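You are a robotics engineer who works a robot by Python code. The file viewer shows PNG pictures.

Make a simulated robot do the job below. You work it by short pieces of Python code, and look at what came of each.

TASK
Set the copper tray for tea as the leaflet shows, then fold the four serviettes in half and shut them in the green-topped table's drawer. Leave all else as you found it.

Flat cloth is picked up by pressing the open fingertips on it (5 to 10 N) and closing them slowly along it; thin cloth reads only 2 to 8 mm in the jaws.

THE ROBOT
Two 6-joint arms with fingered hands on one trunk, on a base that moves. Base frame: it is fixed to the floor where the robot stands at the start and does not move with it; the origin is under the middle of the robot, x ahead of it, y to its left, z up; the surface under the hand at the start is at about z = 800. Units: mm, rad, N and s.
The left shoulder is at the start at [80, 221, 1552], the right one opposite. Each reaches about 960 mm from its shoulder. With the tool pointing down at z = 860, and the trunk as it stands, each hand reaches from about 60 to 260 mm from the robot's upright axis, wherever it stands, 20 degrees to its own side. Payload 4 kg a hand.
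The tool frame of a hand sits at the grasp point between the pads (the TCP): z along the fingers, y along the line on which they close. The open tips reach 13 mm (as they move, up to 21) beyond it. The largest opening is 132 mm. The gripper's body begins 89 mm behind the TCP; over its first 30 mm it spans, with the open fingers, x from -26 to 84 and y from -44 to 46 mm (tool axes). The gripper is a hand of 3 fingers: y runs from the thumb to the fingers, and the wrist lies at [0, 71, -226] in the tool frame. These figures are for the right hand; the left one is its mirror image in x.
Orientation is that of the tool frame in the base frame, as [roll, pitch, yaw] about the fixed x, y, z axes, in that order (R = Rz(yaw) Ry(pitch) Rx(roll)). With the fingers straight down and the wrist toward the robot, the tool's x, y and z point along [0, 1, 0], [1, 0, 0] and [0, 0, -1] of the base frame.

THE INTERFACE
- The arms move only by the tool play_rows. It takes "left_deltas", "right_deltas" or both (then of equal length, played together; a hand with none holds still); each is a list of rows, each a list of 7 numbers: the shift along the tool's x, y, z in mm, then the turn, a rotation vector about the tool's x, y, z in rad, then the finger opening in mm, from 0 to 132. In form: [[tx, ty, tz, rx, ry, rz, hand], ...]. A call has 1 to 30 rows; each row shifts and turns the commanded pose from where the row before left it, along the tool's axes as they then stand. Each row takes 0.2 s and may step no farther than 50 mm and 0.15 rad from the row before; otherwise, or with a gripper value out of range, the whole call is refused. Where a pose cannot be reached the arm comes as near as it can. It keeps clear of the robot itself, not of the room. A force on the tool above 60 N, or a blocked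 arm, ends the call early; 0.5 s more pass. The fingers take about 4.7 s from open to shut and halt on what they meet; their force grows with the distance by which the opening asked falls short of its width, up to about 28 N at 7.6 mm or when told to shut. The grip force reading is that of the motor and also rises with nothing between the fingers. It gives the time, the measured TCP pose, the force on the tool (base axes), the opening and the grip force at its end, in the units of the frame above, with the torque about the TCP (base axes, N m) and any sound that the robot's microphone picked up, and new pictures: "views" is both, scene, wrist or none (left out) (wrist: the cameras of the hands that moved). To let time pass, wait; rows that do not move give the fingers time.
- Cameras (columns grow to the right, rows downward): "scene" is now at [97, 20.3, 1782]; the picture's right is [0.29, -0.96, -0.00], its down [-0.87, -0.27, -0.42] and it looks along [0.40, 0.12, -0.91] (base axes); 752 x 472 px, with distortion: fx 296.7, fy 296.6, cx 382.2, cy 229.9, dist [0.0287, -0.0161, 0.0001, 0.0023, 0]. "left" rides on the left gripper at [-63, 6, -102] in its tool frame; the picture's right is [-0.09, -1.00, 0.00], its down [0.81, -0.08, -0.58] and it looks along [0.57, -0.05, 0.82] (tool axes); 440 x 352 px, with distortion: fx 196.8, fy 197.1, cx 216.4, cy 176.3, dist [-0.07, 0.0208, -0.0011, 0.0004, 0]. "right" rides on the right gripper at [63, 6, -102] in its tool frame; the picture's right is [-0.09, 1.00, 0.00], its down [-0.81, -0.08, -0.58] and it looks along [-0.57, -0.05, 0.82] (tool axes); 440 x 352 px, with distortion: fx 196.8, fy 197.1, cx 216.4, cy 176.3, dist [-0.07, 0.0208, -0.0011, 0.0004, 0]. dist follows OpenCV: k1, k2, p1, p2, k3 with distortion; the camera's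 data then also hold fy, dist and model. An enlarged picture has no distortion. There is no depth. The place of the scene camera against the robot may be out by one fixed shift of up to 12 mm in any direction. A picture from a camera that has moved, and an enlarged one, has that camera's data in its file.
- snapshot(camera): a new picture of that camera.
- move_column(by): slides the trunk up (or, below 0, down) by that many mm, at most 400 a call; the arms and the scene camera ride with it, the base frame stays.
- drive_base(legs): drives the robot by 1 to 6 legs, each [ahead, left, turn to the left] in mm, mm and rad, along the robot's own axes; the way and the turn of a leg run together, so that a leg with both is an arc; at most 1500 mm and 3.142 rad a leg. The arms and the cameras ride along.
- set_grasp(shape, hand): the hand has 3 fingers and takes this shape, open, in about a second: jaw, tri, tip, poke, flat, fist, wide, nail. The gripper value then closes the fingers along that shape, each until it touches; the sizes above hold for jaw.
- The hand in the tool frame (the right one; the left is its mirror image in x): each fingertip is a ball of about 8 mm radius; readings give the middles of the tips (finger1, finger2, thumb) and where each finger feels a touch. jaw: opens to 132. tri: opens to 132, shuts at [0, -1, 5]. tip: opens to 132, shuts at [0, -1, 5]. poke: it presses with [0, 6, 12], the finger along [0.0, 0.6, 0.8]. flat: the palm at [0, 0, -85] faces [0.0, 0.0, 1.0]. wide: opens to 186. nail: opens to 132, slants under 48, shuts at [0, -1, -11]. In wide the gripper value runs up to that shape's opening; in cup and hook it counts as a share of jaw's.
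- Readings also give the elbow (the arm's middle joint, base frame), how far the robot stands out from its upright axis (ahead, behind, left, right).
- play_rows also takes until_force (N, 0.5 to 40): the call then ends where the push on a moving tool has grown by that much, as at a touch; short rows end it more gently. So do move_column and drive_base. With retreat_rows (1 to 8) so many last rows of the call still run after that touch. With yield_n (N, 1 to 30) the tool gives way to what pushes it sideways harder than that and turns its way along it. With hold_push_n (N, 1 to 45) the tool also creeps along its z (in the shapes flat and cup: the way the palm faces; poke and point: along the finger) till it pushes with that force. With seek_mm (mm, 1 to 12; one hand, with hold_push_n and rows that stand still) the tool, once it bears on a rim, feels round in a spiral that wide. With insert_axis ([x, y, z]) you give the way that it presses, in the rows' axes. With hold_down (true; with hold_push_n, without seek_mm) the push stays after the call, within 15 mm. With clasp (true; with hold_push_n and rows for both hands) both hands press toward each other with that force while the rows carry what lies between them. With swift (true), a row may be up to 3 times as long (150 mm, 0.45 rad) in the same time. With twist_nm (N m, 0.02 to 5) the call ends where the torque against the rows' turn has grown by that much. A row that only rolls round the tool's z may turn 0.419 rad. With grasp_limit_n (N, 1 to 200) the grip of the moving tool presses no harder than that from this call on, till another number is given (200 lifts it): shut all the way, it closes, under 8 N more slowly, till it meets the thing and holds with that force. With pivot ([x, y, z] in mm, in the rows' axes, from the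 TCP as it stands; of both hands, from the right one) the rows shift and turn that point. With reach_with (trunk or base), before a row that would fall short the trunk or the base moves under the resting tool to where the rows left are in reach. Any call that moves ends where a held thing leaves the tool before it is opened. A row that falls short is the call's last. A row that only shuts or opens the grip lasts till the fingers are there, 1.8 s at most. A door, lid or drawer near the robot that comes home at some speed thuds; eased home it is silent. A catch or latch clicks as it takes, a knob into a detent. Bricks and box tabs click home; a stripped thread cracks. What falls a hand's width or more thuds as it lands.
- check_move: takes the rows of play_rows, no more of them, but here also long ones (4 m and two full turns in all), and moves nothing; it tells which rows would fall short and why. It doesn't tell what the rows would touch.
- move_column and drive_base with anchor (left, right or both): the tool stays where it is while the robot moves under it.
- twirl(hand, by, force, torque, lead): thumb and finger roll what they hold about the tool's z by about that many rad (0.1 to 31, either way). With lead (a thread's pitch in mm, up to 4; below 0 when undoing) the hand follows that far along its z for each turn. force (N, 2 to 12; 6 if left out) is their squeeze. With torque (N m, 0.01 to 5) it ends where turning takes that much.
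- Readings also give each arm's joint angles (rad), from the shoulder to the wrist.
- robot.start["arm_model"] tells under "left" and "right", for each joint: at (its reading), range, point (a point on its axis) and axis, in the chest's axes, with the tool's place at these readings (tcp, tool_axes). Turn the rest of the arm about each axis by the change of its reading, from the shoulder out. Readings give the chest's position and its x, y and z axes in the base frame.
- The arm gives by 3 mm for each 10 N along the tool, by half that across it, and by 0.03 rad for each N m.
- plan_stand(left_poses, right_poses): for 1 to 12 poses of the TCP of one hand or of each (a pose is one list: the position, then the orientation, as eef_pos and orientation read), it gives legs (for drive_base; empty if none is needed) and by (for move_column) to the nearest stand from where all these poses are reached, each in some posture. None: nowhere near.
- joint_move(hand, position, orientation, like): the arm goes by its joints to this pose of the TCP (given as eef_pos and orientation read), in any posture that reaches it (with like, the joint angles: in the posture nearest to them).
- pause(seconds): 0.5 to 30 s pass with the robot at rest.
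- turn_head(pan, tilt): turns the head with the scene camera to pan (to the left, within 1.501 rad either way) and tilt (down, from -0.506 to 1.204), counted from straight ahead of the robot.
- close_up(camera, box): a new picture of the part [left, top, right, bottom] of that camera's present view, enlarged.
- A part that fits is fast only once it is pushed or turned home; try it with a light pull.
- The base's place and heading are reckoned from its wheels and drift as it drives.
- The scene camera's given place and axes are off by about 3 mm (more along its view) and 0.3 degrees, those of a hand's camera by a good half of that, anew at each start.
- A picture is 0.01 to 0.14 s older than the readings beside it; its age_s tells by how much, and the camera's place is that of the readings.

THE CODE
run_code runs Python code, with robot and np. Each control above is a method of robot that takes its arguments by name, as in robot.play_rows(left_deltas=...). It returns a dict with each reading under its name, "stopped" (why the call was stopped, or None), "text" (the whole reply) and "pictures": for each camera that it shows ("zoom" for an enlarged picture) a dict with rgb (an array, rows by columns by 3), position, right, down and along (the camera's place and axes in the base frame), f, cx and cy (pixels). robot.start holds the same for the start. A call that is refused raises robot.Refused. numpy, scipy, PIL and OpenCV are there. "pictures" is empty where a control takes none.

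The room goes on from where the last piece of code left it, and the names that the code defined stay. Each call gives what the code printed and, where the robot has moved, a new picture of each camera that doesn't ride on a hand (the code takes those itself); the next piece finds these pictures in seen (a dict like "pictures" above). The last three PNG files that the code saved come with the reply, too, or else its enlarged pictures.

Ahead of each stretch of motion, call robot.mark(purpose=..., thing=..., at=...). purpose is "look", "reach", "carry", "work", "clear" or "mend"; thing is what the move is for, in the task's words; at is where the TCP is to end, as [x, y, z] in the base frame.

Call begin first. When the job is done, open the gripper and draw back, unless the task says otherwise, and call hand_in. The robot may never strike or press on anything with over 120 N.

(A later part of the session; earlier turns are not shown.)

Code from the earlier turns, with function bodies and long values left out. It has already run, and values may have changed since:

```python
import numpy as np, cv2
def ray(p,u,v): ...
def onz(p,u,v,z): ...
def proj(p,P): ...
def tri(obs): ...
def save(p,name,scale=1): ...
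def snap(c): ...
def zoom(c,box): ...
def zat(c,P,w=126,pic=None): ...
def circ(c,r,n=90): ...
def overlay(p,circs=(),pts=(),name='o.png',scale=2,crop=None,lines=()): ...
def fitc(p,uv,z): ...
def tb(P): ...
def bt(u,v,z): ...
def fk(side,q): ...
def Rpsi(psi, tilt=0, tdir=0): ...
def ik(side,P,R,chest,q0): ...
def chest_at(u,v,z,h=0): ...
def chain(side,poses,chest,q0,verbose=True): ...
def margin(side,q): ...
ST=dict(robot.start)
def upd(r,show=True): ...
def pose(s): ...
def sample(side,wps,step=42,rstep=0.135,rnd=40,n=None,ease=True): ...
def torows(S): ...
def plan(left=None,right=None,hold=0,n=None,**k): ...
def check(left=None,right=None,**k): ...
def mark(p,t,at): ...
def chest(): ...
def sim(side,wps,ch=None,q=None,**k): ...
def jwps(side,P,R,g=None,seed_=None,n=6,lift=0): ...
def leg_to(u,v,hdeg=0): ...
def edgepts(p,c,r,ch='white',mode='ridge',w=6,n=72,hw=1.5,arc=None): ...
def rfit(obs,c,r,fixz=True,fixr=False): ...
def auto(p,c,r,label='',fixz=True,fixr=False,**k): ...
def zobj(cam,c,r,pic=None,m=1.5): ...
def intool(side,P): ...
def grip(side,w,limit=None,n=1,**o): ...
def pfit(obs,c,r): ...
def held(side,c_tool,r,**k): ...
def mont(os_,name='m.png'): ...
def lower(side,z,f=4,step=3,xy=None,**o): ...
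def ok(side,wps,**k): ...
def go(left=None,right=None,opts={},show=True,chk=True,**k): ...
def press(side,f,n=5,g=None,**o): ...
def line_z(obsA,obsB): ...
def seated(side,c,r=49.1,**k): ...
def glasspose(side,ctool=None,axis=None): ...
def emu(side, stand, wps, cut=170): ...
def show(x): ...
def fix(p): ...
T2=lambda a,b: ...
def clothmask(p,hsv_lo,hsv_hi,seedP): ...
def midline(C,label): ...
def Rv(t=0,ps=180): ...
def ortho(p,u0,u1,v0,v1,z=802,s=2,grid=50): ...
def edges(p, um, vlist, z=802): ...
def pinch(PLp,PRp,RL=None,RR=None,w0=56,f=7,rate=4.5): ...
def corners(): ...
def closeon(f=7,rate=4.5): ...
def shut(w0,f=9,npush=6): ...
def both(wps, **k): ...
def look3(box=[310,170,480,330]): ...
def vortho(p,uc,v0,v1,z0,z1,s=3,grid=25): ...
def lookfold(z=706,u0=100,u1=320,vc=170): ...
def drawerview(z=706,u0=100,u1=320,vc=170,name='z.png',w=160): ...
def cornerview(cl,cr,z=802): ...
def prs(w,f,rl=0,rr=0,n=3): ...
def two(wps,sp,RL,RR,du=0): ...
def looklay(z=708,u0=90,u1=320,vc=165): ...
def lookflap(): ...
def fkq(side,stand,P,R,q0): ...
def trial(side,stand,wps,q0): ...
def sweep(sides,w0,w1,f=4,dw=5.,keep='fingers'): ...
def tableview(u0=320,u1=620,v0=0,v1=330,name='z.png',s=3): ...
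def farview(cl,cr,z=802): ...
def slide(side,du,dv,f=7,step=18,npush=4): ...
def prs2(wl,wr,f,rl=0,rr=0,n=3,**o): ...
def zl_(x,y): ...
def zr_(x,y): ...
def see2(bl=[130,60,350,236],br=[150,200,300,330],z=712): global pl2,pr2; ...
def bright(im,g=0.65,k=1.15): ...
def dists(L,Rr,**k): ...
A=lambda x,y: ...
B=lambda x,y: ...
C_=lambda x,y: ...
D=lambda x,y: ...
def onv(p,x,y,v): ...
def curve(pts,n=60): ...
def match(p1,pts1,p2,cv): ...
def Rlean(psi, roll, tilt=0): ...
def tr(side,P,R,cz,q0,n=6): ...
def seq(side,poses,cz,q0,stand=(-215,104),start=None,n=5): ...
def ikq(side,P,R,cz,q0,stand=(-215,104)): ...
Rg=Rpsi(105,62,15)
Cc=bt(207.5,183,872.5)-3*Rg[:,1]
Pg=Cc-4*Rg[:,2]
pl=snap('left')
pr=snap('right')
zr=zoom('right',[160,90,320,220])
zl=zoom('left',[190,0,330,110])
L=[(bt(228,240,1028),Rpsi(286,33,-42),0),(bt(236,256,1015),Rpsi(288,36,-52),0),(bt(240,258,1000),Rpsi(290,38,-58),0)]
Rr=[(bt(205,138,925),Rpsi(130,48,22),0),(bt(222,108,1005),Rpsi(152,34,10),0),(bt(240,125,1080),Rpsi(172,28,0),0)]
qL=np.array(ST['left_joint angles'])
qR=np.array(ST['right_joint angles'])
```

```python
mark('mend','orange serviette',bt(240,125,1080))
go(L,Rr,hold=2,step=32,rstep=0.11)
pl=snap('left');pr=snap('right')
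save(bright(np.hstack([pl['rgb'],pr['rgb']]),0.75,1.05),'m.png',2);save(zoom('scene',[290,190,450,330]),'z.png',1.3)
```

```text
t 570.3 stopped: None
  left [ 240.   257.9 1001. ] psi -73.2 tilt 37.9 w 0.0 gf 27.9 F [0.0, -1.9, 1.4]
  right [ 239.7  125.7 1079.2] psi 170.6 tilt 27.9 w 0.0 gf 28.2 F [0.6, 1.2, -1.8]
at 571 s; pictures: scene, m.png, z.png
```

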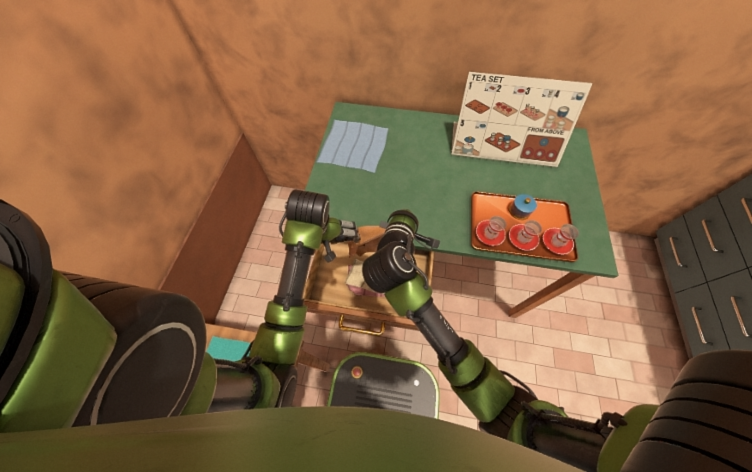

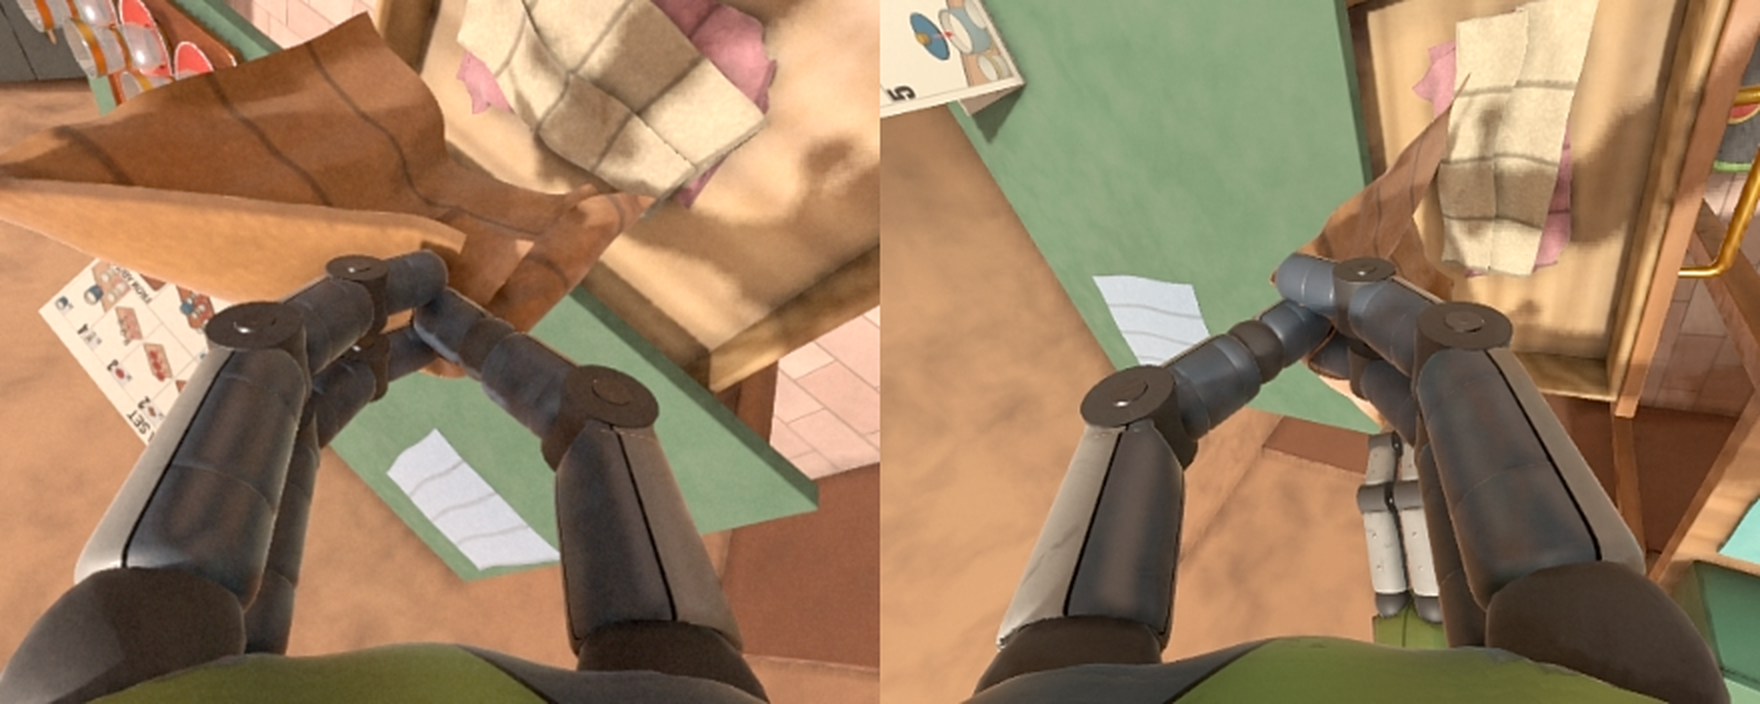

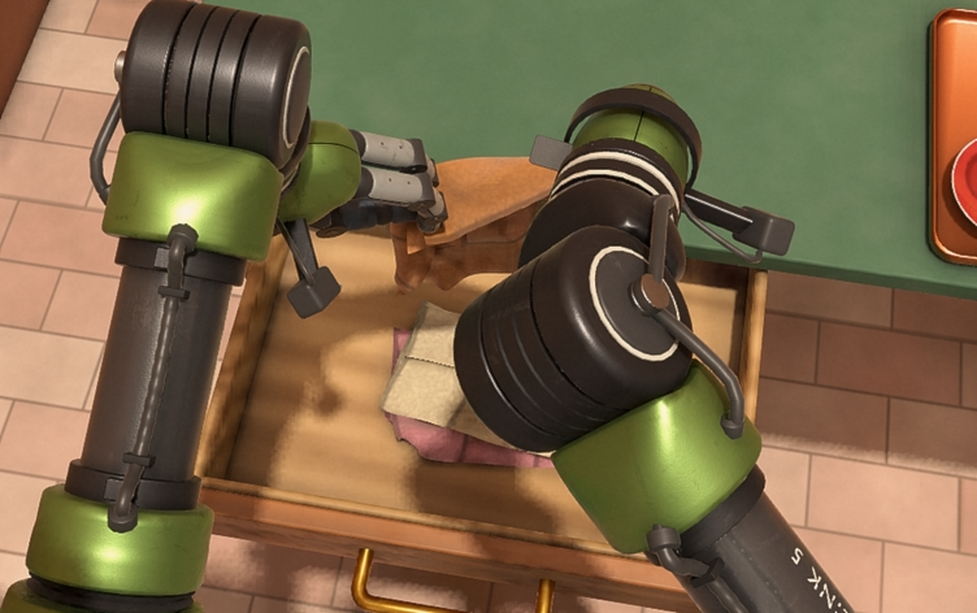

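```python
P,R=pose('left');Pt=bt(195,305,1005)
mark('clear','orange serviette',Pt)
grip('left',36,n=1)
go(left=[(P-25*R[:,2],R,40),(Pt,Rpsi(270,45,-50),40)],hold=3,step=30)
pl=snap('left');pr=snap('right')
save(bright(np.hstack([pl['rgb'],pr['rgb']]),0.75,1.05),'m.png',2);save(zoom('scene',[290,190,450,330]),'z.png',1.3)
```

```text
t 572.4 stopped: None
  left [ 240.1  258.2 1000.4] psi -73.1 tilt 37.8 w 37.7 gf 0.0 F [0.0, -0.8, 0.4]
  right [ 239.7  125.5 1079.3] psi 170.5 tilt 27.9 w 0.0 gf 27.8 F [0.3, 0.0, -0.7]
[[-12.5, 26.1, 5.3], [12.4, 25.8, 4.8], [0.0, -27.7, 3.8]]
t 574.2 stopped: None
  left [ 194.6  305.5 1005.2] psi -99.8 tilt 45.2 w 41.1 gf 0.0 F [0.0, -1.5, 0.3]
  right [ 239.7  125.6 1079.4] psi 170.5 tilt 27.9 w 0.0 gf 28.6 F [0.1, 0.0, -1.1]
at 575 s; pictures: scene, m.png, z.png
```

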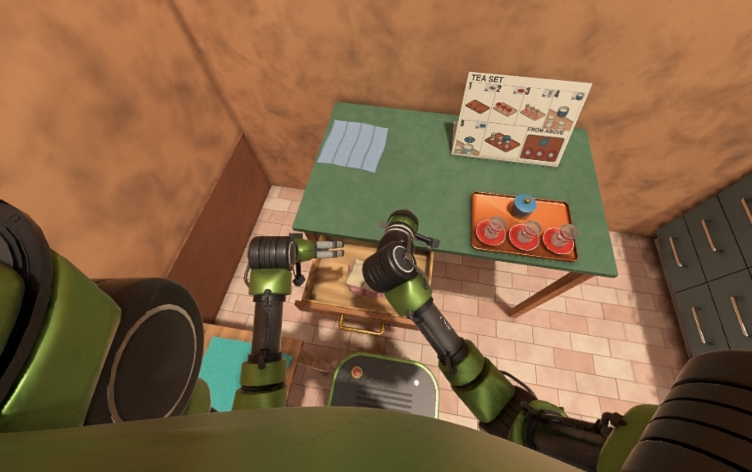

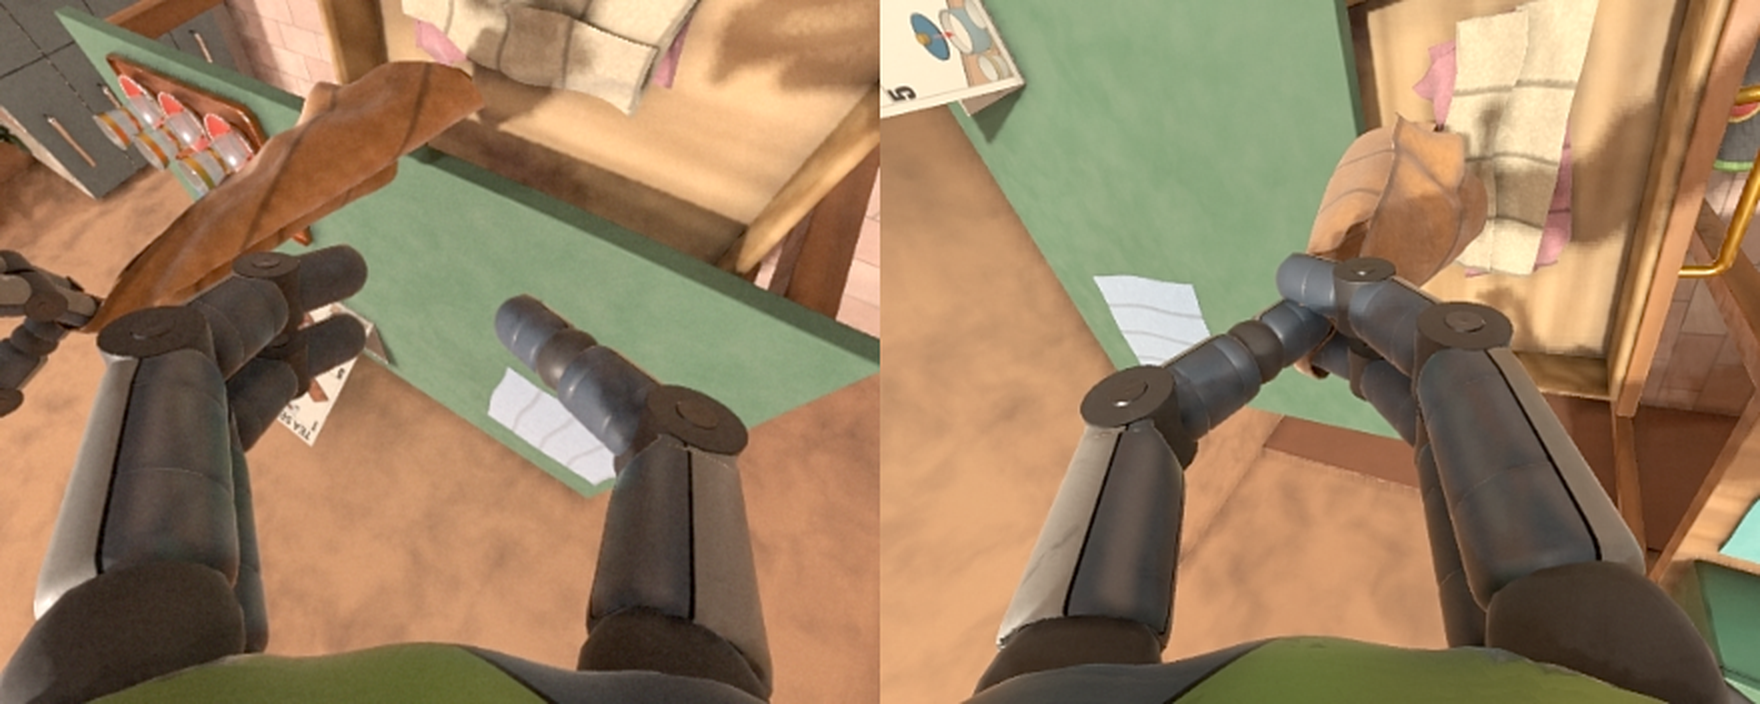

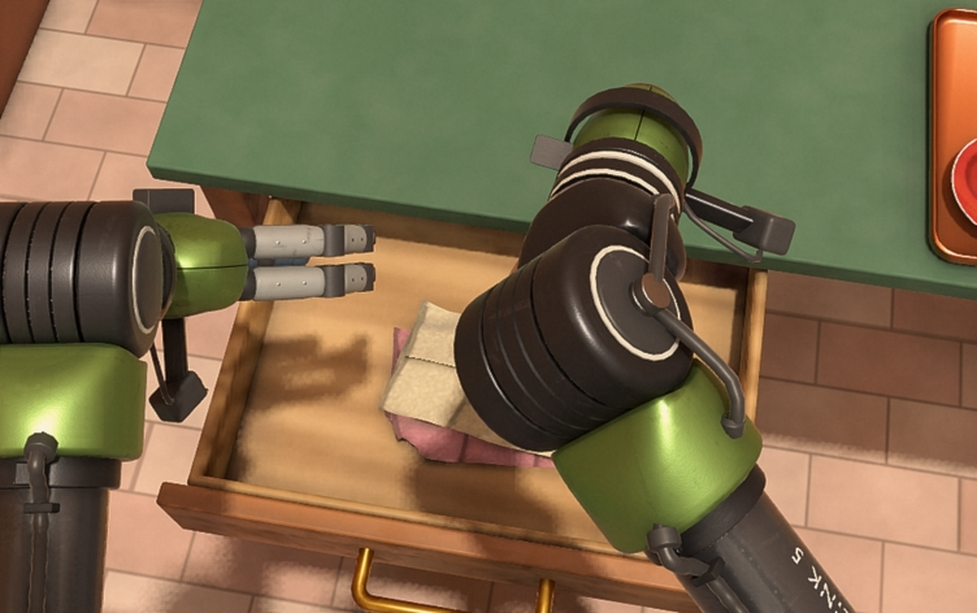

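```python
zl=zoom('left',[100,10,260,138]);zr=zoom('right',[200,45,320,160])
save(bright(zl['rgb'],0.7,1.05),'a.png',2.5);save(bright(zr['rgb'],0.75,1.0),'b.png',2.5)
```

```text
at 579 s; pictures: a.png, b.png
```

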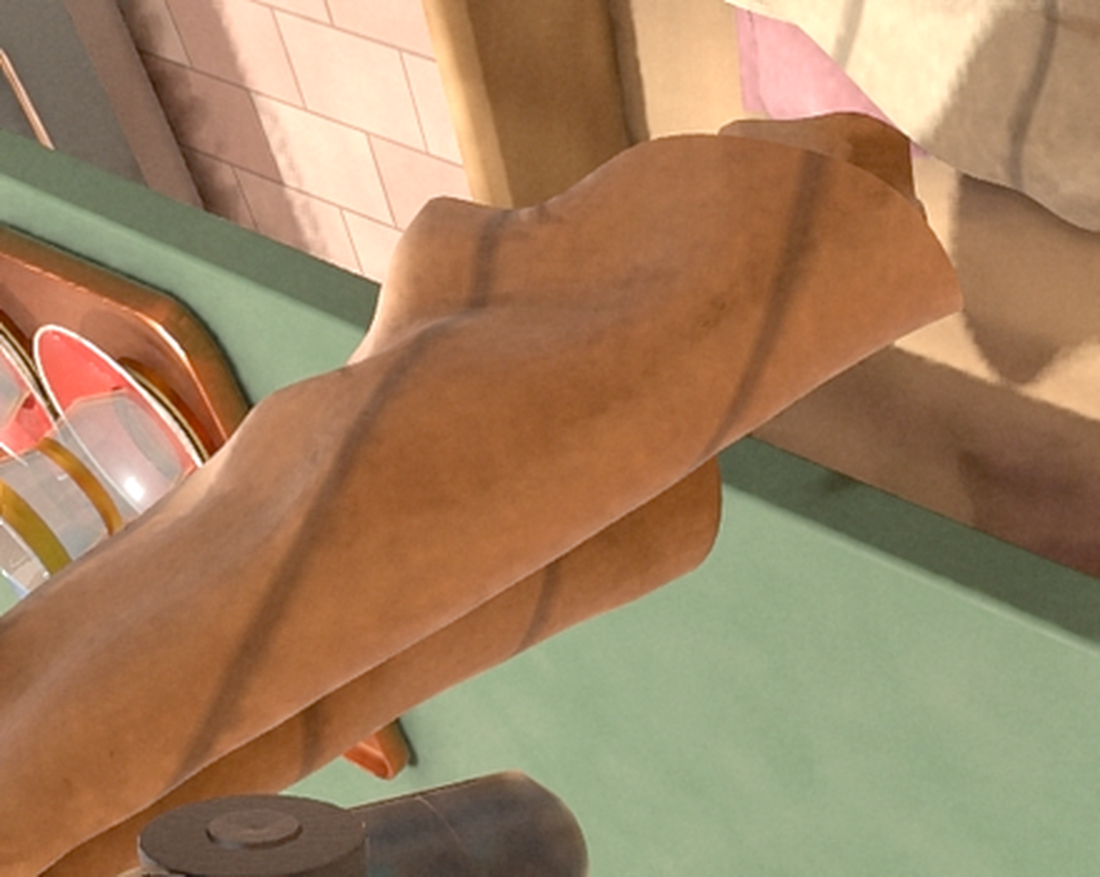

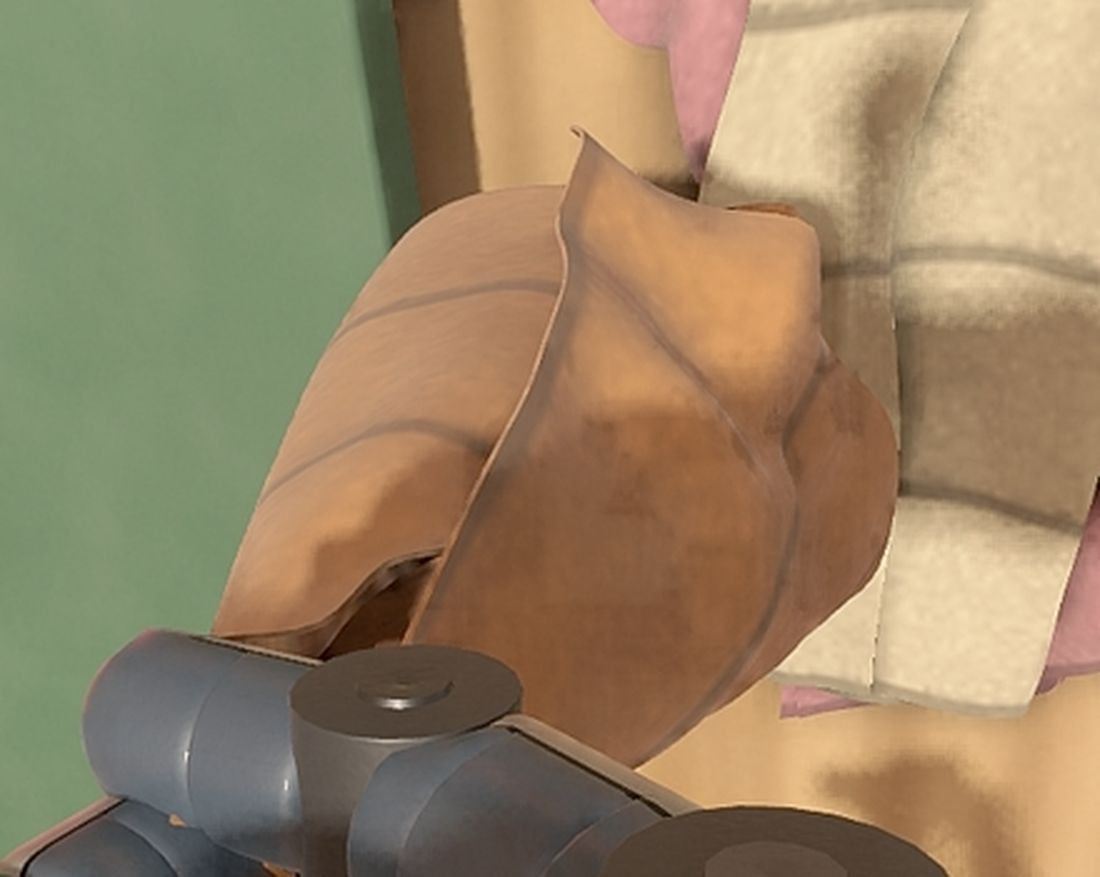

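```python
Pr,Rr0=pose('right')
def onsph(p,x,y,Cn,rad):
    o,d=ray(p,x,y);b=d@(o-Cn);cc=(o-Cn)@(o-Cn)-rad*rad;return o+d*(-b+np.sqrt(b*b-cc))
for x,y,rad in [(575,130,232),(650,180,235),(720,207,238),(810,225,245)]:
    X=onsph(zr,x/2.5,y/2.5,Pr,rad);print(tb(X),proj(zl,X)*2.5)
qL=np.array(ST['left_joint angles']);qR=np.array(ST['right_joint angles'])
for cz in (1520,1550,1580):
    print(cz)
    seq('right',[(bt(230,120,1072),Rpsi(130,25,15)),(bt(220,115,1068),Rpsi(85,32,35)),(bt(215,110,1068),Rpsi(45,45,25)),(bt(215,110,1068),Rpsi(0,48,5)),(bt(215,110,1068),Rpsi(-30,48,10))],cz,qR)
    seq('left',[(bt(140,220,880),Rpsi(240,60,-30)),(bt(200,160,840),Rpsi(240,62,-30)),(bt(200,160,840),Rpsi(260,62,-10))],cz,qL)
```

```text
[274.4 101.9 851.2] [[505.1 365.5]]
[262.3 113.7 845.8] [[543.9 317.6]]
[250.3 121.3 841.7] [[568.4 263.6]]
[235.1 128.5 834.5] [[599.7 180.9]]
1520
   right [ 230.  120. 1072.] e0/0 m0.31/0.31 [-0.85 -0.02  2.05 -0.94 -1.7  -1.56] elbow [-117.  -93. 1145.]
   right [ 220.  115. 1068.] e2/2 m0.00/0.00 [-0.72 -0.02  2.11 -0.58 -2.01 -0.89] elbow [-115.  -98. 1145.]
   right [ 215.  110. 1068.] e0/5 m0.00/0.00 [-0.7  -0.11  2.18 -0.27 -2.   -0.12] elbow [-141. -120. 1143.]
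   right [ 215.  110. 1068.] e0/0 m0.09/0.01 [-0.73 -0.11  2.17 -0.04 -1.92  0.69] elbow [-142. -121. 1143.]
   right [ 215.  110. 1068.] e0/0 m0.33/0.14 [-0.6  -0.22  2.23  0.28 -1.6   1.01] elbow [-174. -142. 1146.]
   left [140. 220. 880.] e0/0 m0.55/0.39 [-0.75 -0.61  1.67 -1.45 -0.9  -0.02] elbow [-271.  448. 1190.]
   left [200. 160. 840.] e0/0 m0.56/0.56 [-0.77 -0.35  1.38 -1.5  -0.91  0.08] elbow [-204.  389. 1155.]
   left [200. 160. 840.] e0/0 m0.51/0.51 [-1.   -0.21  1.27 -1.24 -1.4   0.15] elbow [-161.  360. 1146.]
1550
   right [ 230.  120. 1072.] e0/0 m0.36/0.36 [-0.85 -0.04  1.98 -0.93 -1.65 -1.49] elbow [-123. -100. 1174.]
   right [ 220.  115. 1068.] e0/0 m0.06/0.06 [-0.72 -0.04  2.05 -0.56 -1.95 -0.84] elbow [-122. -103. 1174.]
   right [ 215.  110. 1068.] e0/0 m0.09/0.05 [-0.7  -0.14  2.12 -0.26 -1.91 -0.09] elbow [-149. -127. 1174.]
   right [ 215.  110. 1068.] e0/0 m0.19/0.10 [-0.73 -0.14  2.11 -0.04 -1.82  0.7 ] elbow [-149. -128. 1174.]
   right [ 215.  110. 1068.] e0/0 m0.40/0.24 [-0.6  -0.24  2.16  0.28 -1.51  0.99] elbow [-181. -148. 1177.]
   left [140. 220. 880.] e0/0 m0.60/0.48 [-0.75 -0.56  1.55 -1.51 -0.89  0.09] elbow [-259.  437. 1212.]
   left [200. 160. 840.] e0/0 m0.49/0.49 [-0.77 -0.29  1.22 -1.58 -0.91  0.21] elbow [-189.  374. 1180.]
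   left [200. 160. 840.] e0/0 m0.43/0.43 [-1.   -0.15  1.11 -1.26 -1.37  0.26] elbow [-149.  341. 1174.]
1580
   right [ 230.  120. 1072.] e0/0 m0.41/0.41 [-0.85 -0.06  1.91 -0.93 -1.59 -1.42] elbow [-127. -105. 1204.]
   right [ 220.  115. 1068.] e0/0 m0.14/0.14 [-0.72 -0.07  1.98 -0.54 -1.87 -0.79] elbow [-128. -109. 1204.]
   right [ 215.  110. 1068.] e0/0 m0.18/0.13 [-0.7  -0.16  2.05 -0.25 -1.82 -0.07] elbow [-155. -132. 1204.]
   right [ 215.  110. 1068.] e0/0 m0.28/0.19 [-0.73 -0.16  2.04 -0.04 -1.73  0.7 ] elbow [-155. -133. 1204.]
   right [ 215.  110. 1068.] e0/0 m0.48/0.33 [-0.6  -0.26  2.09  0.28 -1.42  0.96] elbow [-186. -151. 1208.]
   left [140. 220. 880.] e0/0 m0.58/0.57 [-0.75 -0.5   1.41 -1.58 -0.89  0.19] elbow [-245.  424. 1233.]
   left [200. 160. 840.] e0/0 m0.40/0.40 [-0.77 -0.22  1.04 -1.66 -0.91  0.34] elbow [-170.  355. 1206.]
   left [200. 160. 840.] e0/0 m0.33/0.33 [-1.   -0.08  0.91 -1.28 -1.33  0.37] elbow [-133.  316. 1204.]
at 579 s; pictures: none, as the robot has not moved
```

```python
Rr=[(bt(228,118,1070),Rpsi(130,27,20),0),(bt(212,110,1064),Rpsi(85,38,42),0),(bt(205,105,1064),Rpsi(42,50,28),0),(bt(205,105,1066),Rpsi(-5,48,8),0)]
L=[(bt(150,260,950),Rpsi(255,52,-40),40),(bt(122,185,892),Rpsi(240,60,-30),40)]
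seq('right',[w[:2] for w in Rr],1520,qR)
r=check(L,Rr)
if 'every row is in reach' in r['text']:
    mark('mend','orange serviette',bt(205,105,1066))
    go(L,Rr,hold=3)
    pl=snap('left');pr=snap('right')
    save(bright(np.hstack([pl['rgb'],pr['rgb']]),0.75,1.05),'m.png',2);save(zoom('scene',[290,190,450,330]),'z.png',1.3)
```

```text
right [ 228.  118. 1070.] e0/0 m0.35/0.35 [-0.84 -0.05  2.08 -0.91 -1.66 -1.52] elbow [-126. -104. 1144.]
   right [ 212.  110. 1064.] e0/0 m0.11/0.11 [-0.68 -0.11  2.18 -0.47 -1.89 -0.84] elbow [-141. -120. 1143.]
   right [ 205.  105. 1064.] e0/0 m0.14/0.10 [-0.67 -0.21  2.23 -0.2  -1.86 -0.06] elbow [-170. -143. 1145.]
   right [ 205.  105. 1066.] e0/0 m0.16/0.13 [-0.7  -0.17  2.22  0.05 -1.84  0.74] elbow [-158. -135. 1144.]
25 rows: every row is in reach
left fingertips at the last pose, as now bent (base frame): [[132.0, 140.0, 879.0], [141.0, 132.0, 900.0], [173.0, 180.0, 890.0]]
right fingertips at the last pose, as now bent (base frame): [[225.0, 79.0, 1064.0], [225.0, 55.0, 1062.0], [220.0, 68.0, 1064.0]]
t 586.7 stopped: None
  left [120.9 184.3 892.7] psi -120.2 tilt 59.8 w 41.1 gf 0.1 F [0.3, 0.3, -0.3]
  right [ 204.6  104.9 1066.2] psi -10.7 tilt 48.1 w 0.0 gf 28.3 F [0.3, -0.4, -1.0]
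at 588 s; pictures: scene, m.png, z.png
```

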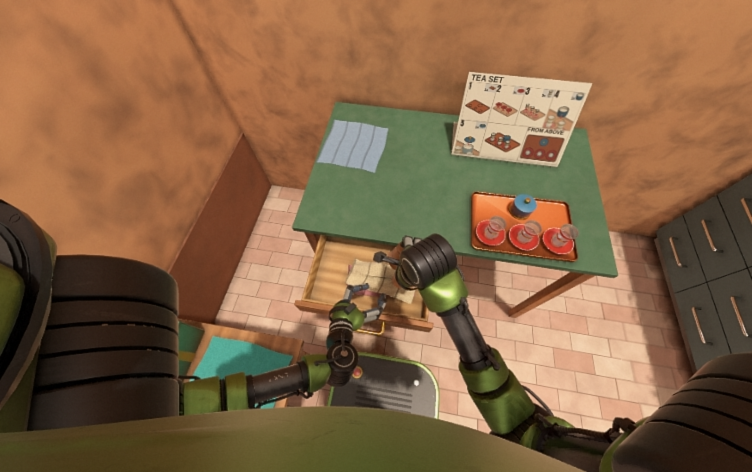

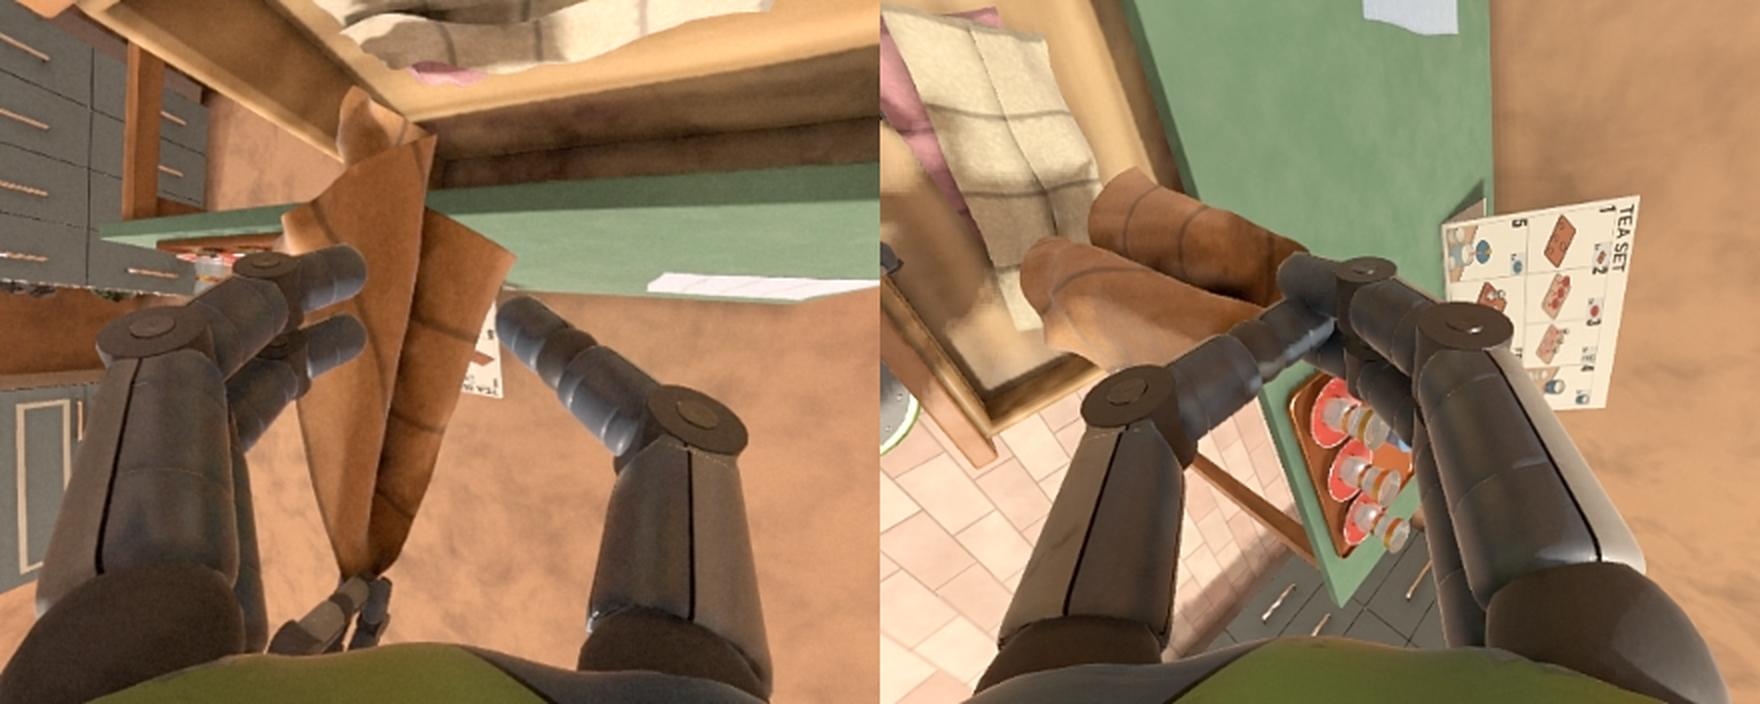

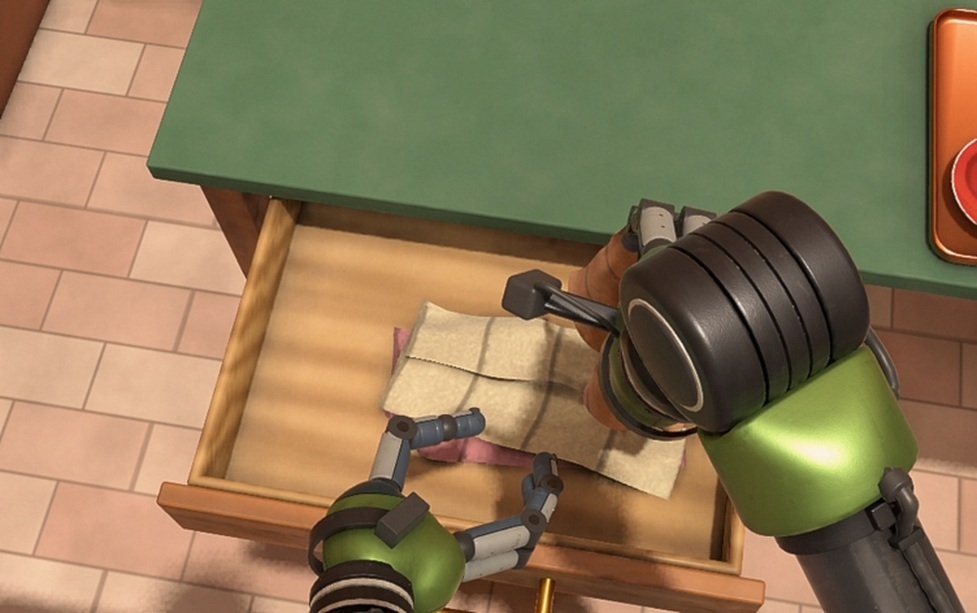

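```python
zl=zoom('left',[120,35,280,163]);zl2=zoom('left',[110,140,290,310]);zr=zoom('right',[55,70,225,206])
save(bright(zl['rgb'],0.7,1.05),'a.png',2.5);save(bright(zl2['rgb'],0.7,1.05),'b.png',2.5);save(bright(zr['rgb'],0.75,1.0),'z.png',2.5)
```

```text
at 592 s; pictures: a.png, b.png, z.png
```

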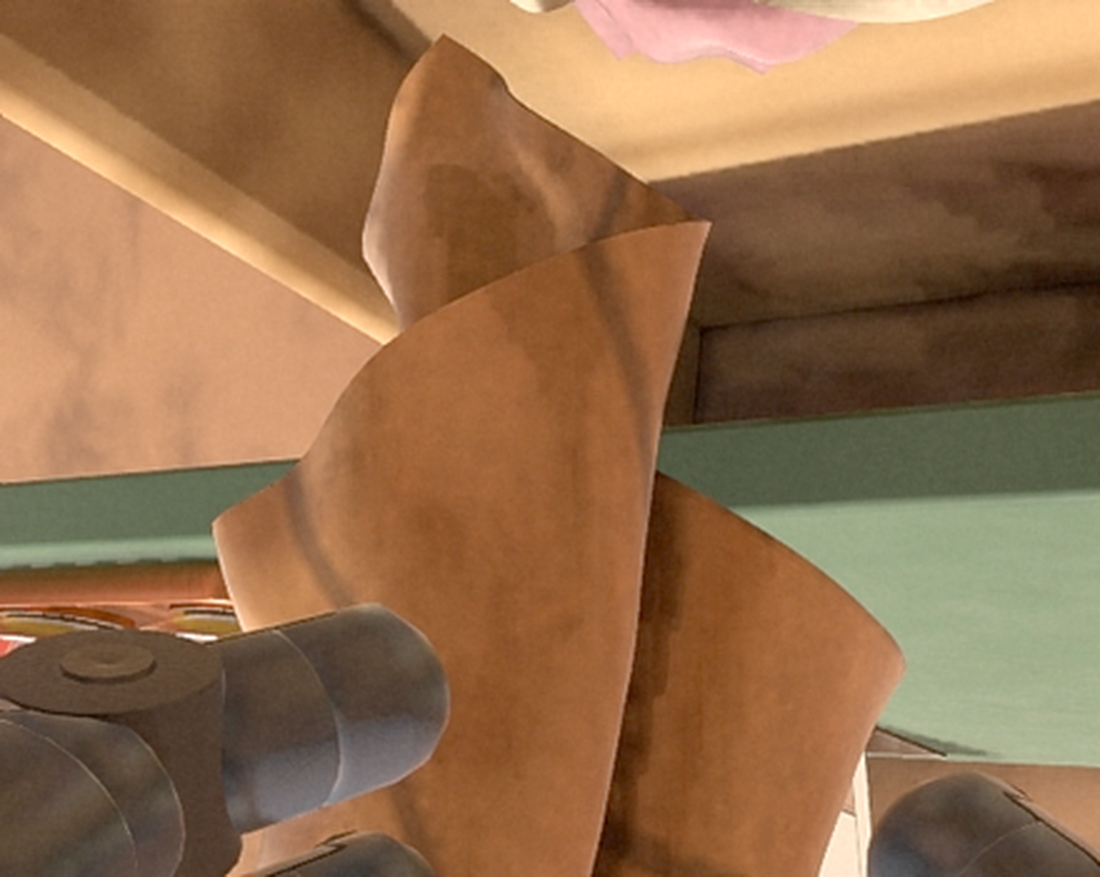

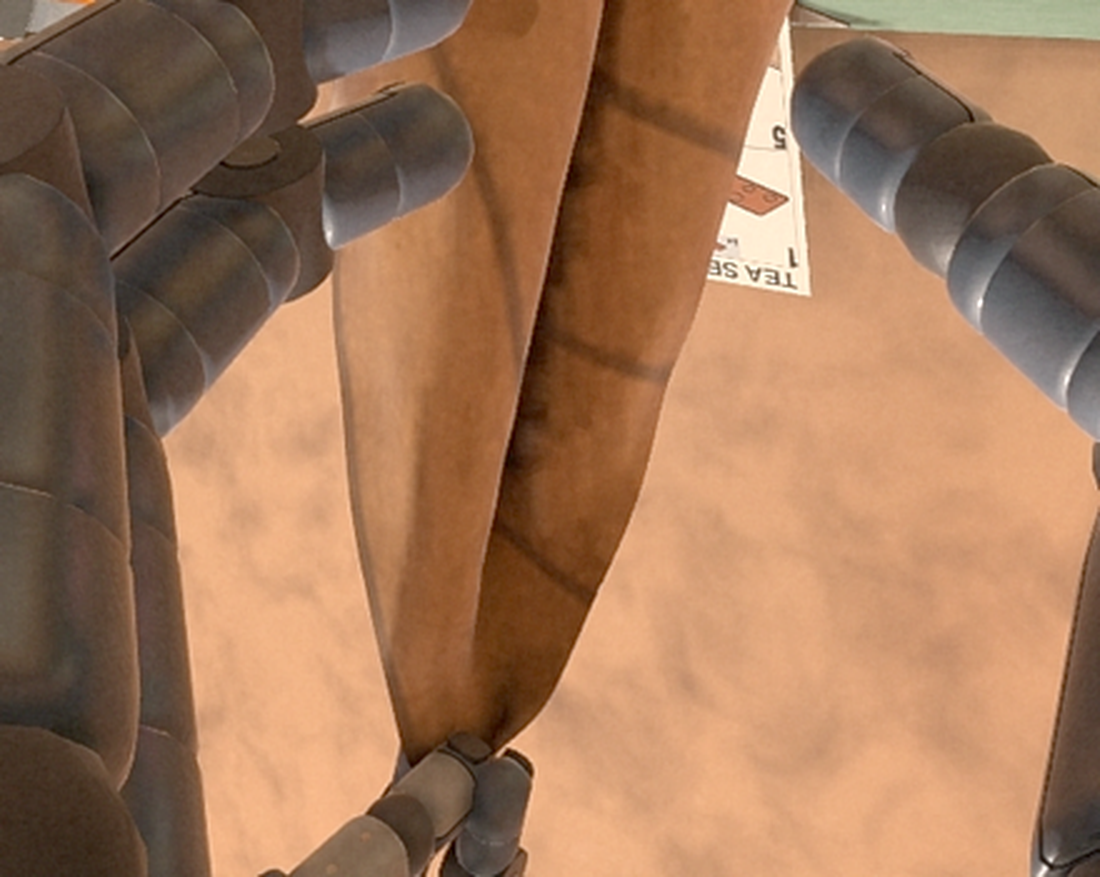

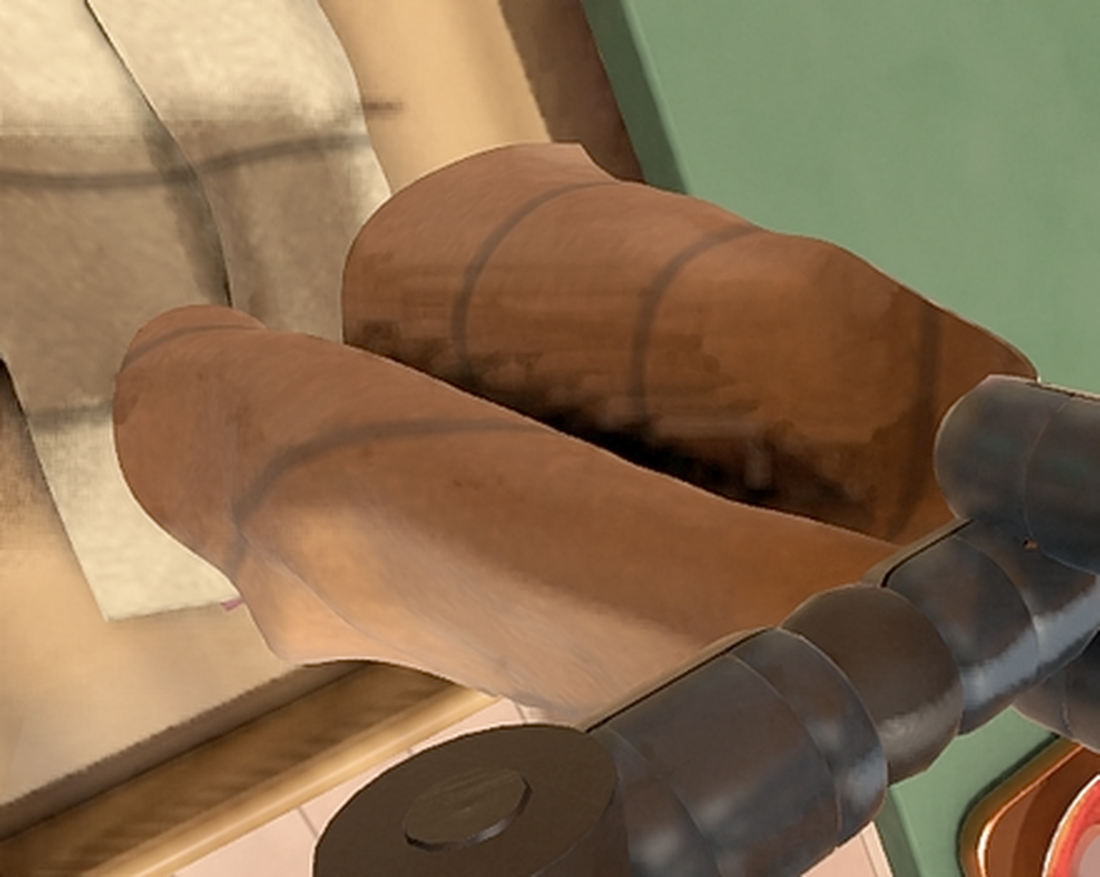

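```python
Pr,Rr0=pose('right')
for x,y in [(580,143),(520,145),(450,163),(390,195),(345,275)]:
    for rad in (215,232,245):
        X=onsph(zr,x/2.5,y/2.5,Pr,rad);print((x,y),rad,tb(X),proj(zl,X)*2.5)
cv=curve(np.array([(657,470),(740,520),(820,575),(880,625),(905,660),(890,695),(860,750),(822,877)])/2.5,300)
match(zr,np.array([(580,143),(550,143),(520,145),(450,163),(390,195),(345,275)])/2.5,zl,cv)
zs=fix(zoom('scene',[365,235,425,300]));save(zs,'z.png',1.3)
pl=snap('left');pr=snap('right')
save(bright(np.hstack([pl['rgb'],pr['rgb']]),0.75,1.05),'m.png',2)
```

```text
(580, 143) 215 [273.9 153.7 868.6] [[878.4 770.8]]
(580, 143) 232 [281.7 153.6 852.9] [[896.7 700.3]]
(580, 143) 245 [287.7 153.5 840.9] [[910.2 648.5]]
(520, 145) 215 [261.8 156.2 865.4] [[873.2 749.4]]
(520, 145) 232 [269.  156.2 849.3] [[892.4 673.9]]
(520, 145) 245 [274.5 156.3 837.1] [[906.5 618.3]]
(450, 163) 215 [247.  156.1 861.7] [[850.1 721.3]]
(450, 163) 232 [253.5 156.2 845.3] [[869.7 639.5]]
(450, 163) 245 [258.4 156.2 832.8] [[884.2 579.1]]
(390, 195) 215 [233.4 153.1 858.7] [[810.8 693.8]]
(390, 195) 232 [239.2 153.  841.9] [[830.  606.2]]
(390, 195) 245 [243.6 152.9 829.1] [[844.2 541.3]]
(345, 275) 215 [219.1 140.7 854.7] [[717.2 657.3]]
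(345, 275) 232 [224.  139.9 837.7] [[733.1 565. ]]
(345, 275) 245 [227.8 139.2 824.7] [[744.9 496.6]]
(np.float64(232.0), np.float64(57.2)) [286.2 153.3 843.7] 0.2
(np.float64(220.0), np.float64(57.2)) [278.6 155.1 844.3] 0.0
(np.float64(208.0), np.float64(58.0)) [266.2 156.2 855.7] 0.0
(np.float64(180.0), np.float64(65.2)) [255.1 156.1 841.2] 0.1
(np.float64(156.0), np.float64(78.0)) [240.5 153.  838.1] 0.0
(np.float64(138.0), np.float64(110.0)) [226.4 139.4 829.2] 0.1
at 595 s; pictures: z.png, m.png
```

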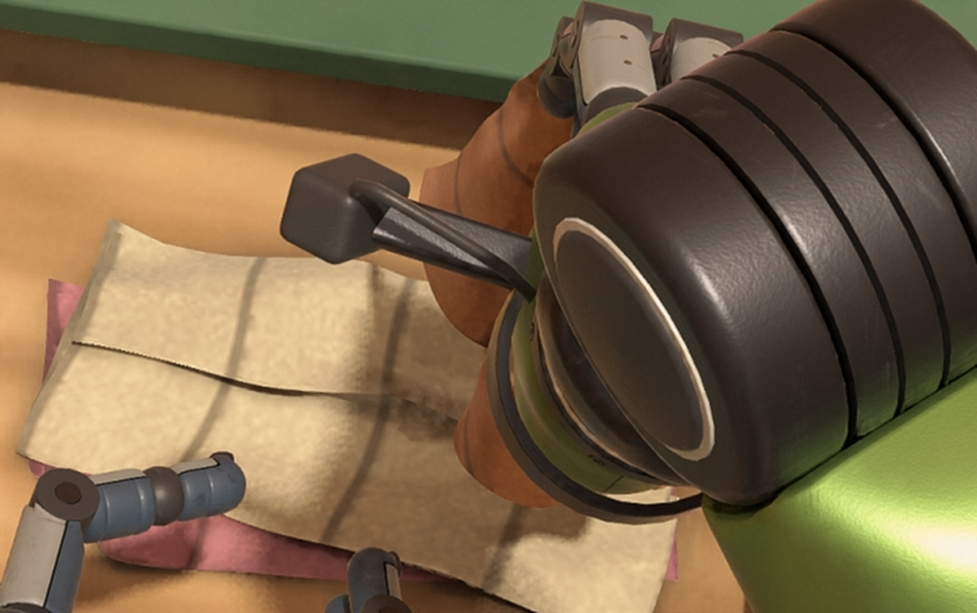

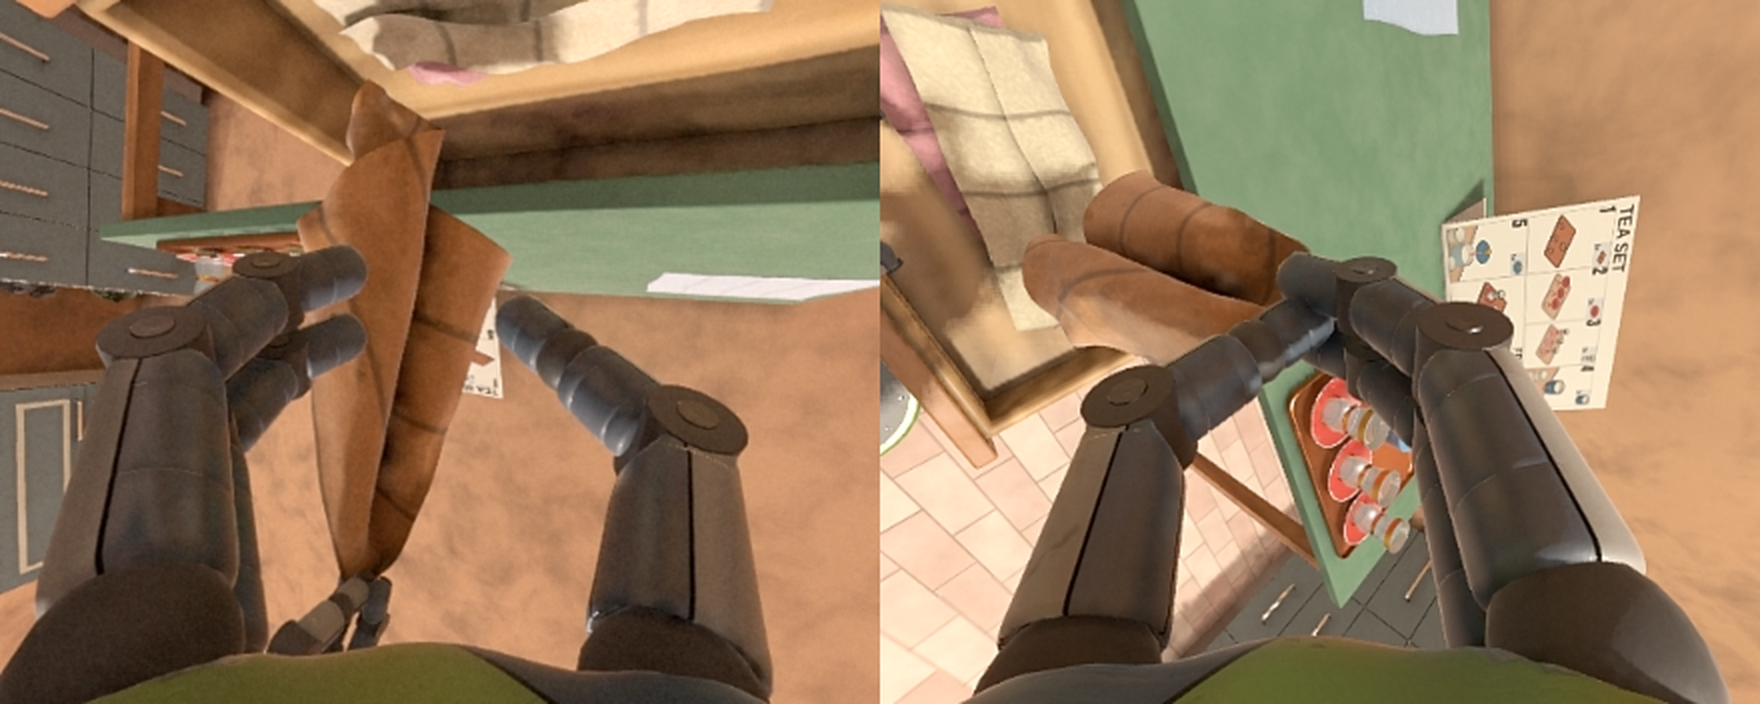

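```python
qL=np.array(ST['left_joint angles']);qR=np.array(ST['right_joint angles']);print(qL,qR)
for cz in (1520,1580):
  for (u,v) in ((190,100),(190,160),(150,130)):
    s=''
    for psi,t,td in ((60,48,70),(80,48,90),(95,48,105),(95,60,95),(110,48,100),(120,40,90)):
        q,e,m=ikq('right',bt(u,v,1066),Rpsi(psi,t,td),cz,[-0.6,-0.1,0,2.1,0.2,-1.8,-0.6]);s+=' |(%d,%d,%d) e%.0f m%.2f'%(psi,t,td,e,m)
    print(cz,u,v,s)
for (u,v) in ((170,170),(170,230)):
    print(u,v)
    seq('left',[(bt(u,v+40,870),Rpsi(230,62,-40)),(bt(u,v,855),Rpsi(220,62,-50)),(bt(u,v,855),Rpsi(210,62,-60)),(bt(u,v,855),Rpsi(200,62,-70)),(bt(u,v,855),Rpsi(190,62,-80))],1520,qL)
```

```text
[-1.1 -0.6  0.   1.7 -1.3 -1.2 -0. ] [-0.7 -0.2  0.   2.2  0.  -1.8  0.7]
1520 190 100  |(60,48,70) e5 m0.00 |(80,48,90) e16 m0.00 |(95,48,105) e24 m0.00 |(95,60,95) e0 m0.09 |(110,48,100) e0 m0.09 |(120,40,90) e0 m0.25
1520 190 160  |(60,48,70) e0 m0.00 |(80,48,90) e11 m0.00 |(95,48,105) e18 m0.00 |(95,60,95) e0 m0.15 |(110,48,100) e0 m0.11 |(120,40,90) e0 m0.24
1520 150 130  |(60,48,70) e1 m0.00 |(80,48,90) e13 m0.00 |(95,48,105) e21 m0.00 |(95,60,95) e0 m0.13 |(110,48,100) e0 m0.10 |(120,40,90) e0 m0.24
1580 190 100  |(60,48,70) e0 m0.15 |(80,48,90) e0 m0.07 |(95,48,105) e0 m0.04 |(95,60,95) e0 m0.26 |(110,48,100) e0 m0.26 |(120,40,90) e0 m0.44
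1580 190 160  |(60,48,70) e0 m0.17 |(80,48,90) e0 m0.10 |(95,48,105) e0 m0.07 |(95,60,95) e0 m0.32 |(110,48,100) e0 m0.29 |(120,40,90) e0 m0.42
1580 150 130  |(60,48,70) e0 m0.18 |(80,48,90) e0 m0.09 |(95,48,105) e0 m0.05 |(95,60,95) e0 m0.30 |(110,48,100) e0 m0.28 |(120,40,90) e0 m0.43
170 170
   left [170. 210. 870.] e0/0 m0.61/0.56 [-0.35 -0.54  1.59 -1.86 -0.4   0.14] elbow [-289.  380. 1179.]
   left [170. 170. 855.] e0/0 m0.63/0.62 [-0.36 -0.48  1.51 -2.18 -0.28  0.39] elbow [-268.  373. 1170.]
   left [170. 170. 855.] e15/15 m0.00/0.00 [-0.26 -0.47  1.52 -2.86 -0.14  0.95] elbow [-269.  359. 1168.]
   left [170. 170. 855.] e41/41 m0.00/0.00 [-0.29 -0.47  1.56 -2.86 -0.06  0.88] elbow [-267.  362. 1168.]
   left [170. 170. 855.] e0/57 m0.58/0.00 [ 0.15 -0.32  1.41 -1.59  0.72 -0.64] elbow [-218.  313. 1152.]
170 230
   left [170. 270. 870.] e9/9 m0.00/0.00 [ 0.06 -0.56  1.61 -2.86 -0.16  0.96] elbow [-306.  314. 1183.]
   left [170. 230. 855.] e16/16 m0.00/0.00 [-0.09 -0.52  1.55 -2.86 -0.17  0.95] elbow [-290.  337. 1176.]
   left [170. 230. 855.] e43/43 m0.00/0.00 [-0.12 -0.52  1.59 -2.86 -0.09  0.88] elbow [-289.  342. 1175.]
   left [170. 230. 855.] e0/63 m0.59/0.00 [ 0.38 -0.36  1.44 -1.6   0.77 -0.67] elbow [-228.  288. 1156.]
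   left [170. 230. 855.] e0/0 m0.56/0.56 [ 0.42 -0.28  1.38 -1.71  0.96 -0.66] elbow [-198.  298. 1149.]
at 595 s; pictures: none, as the robot has not moved
```

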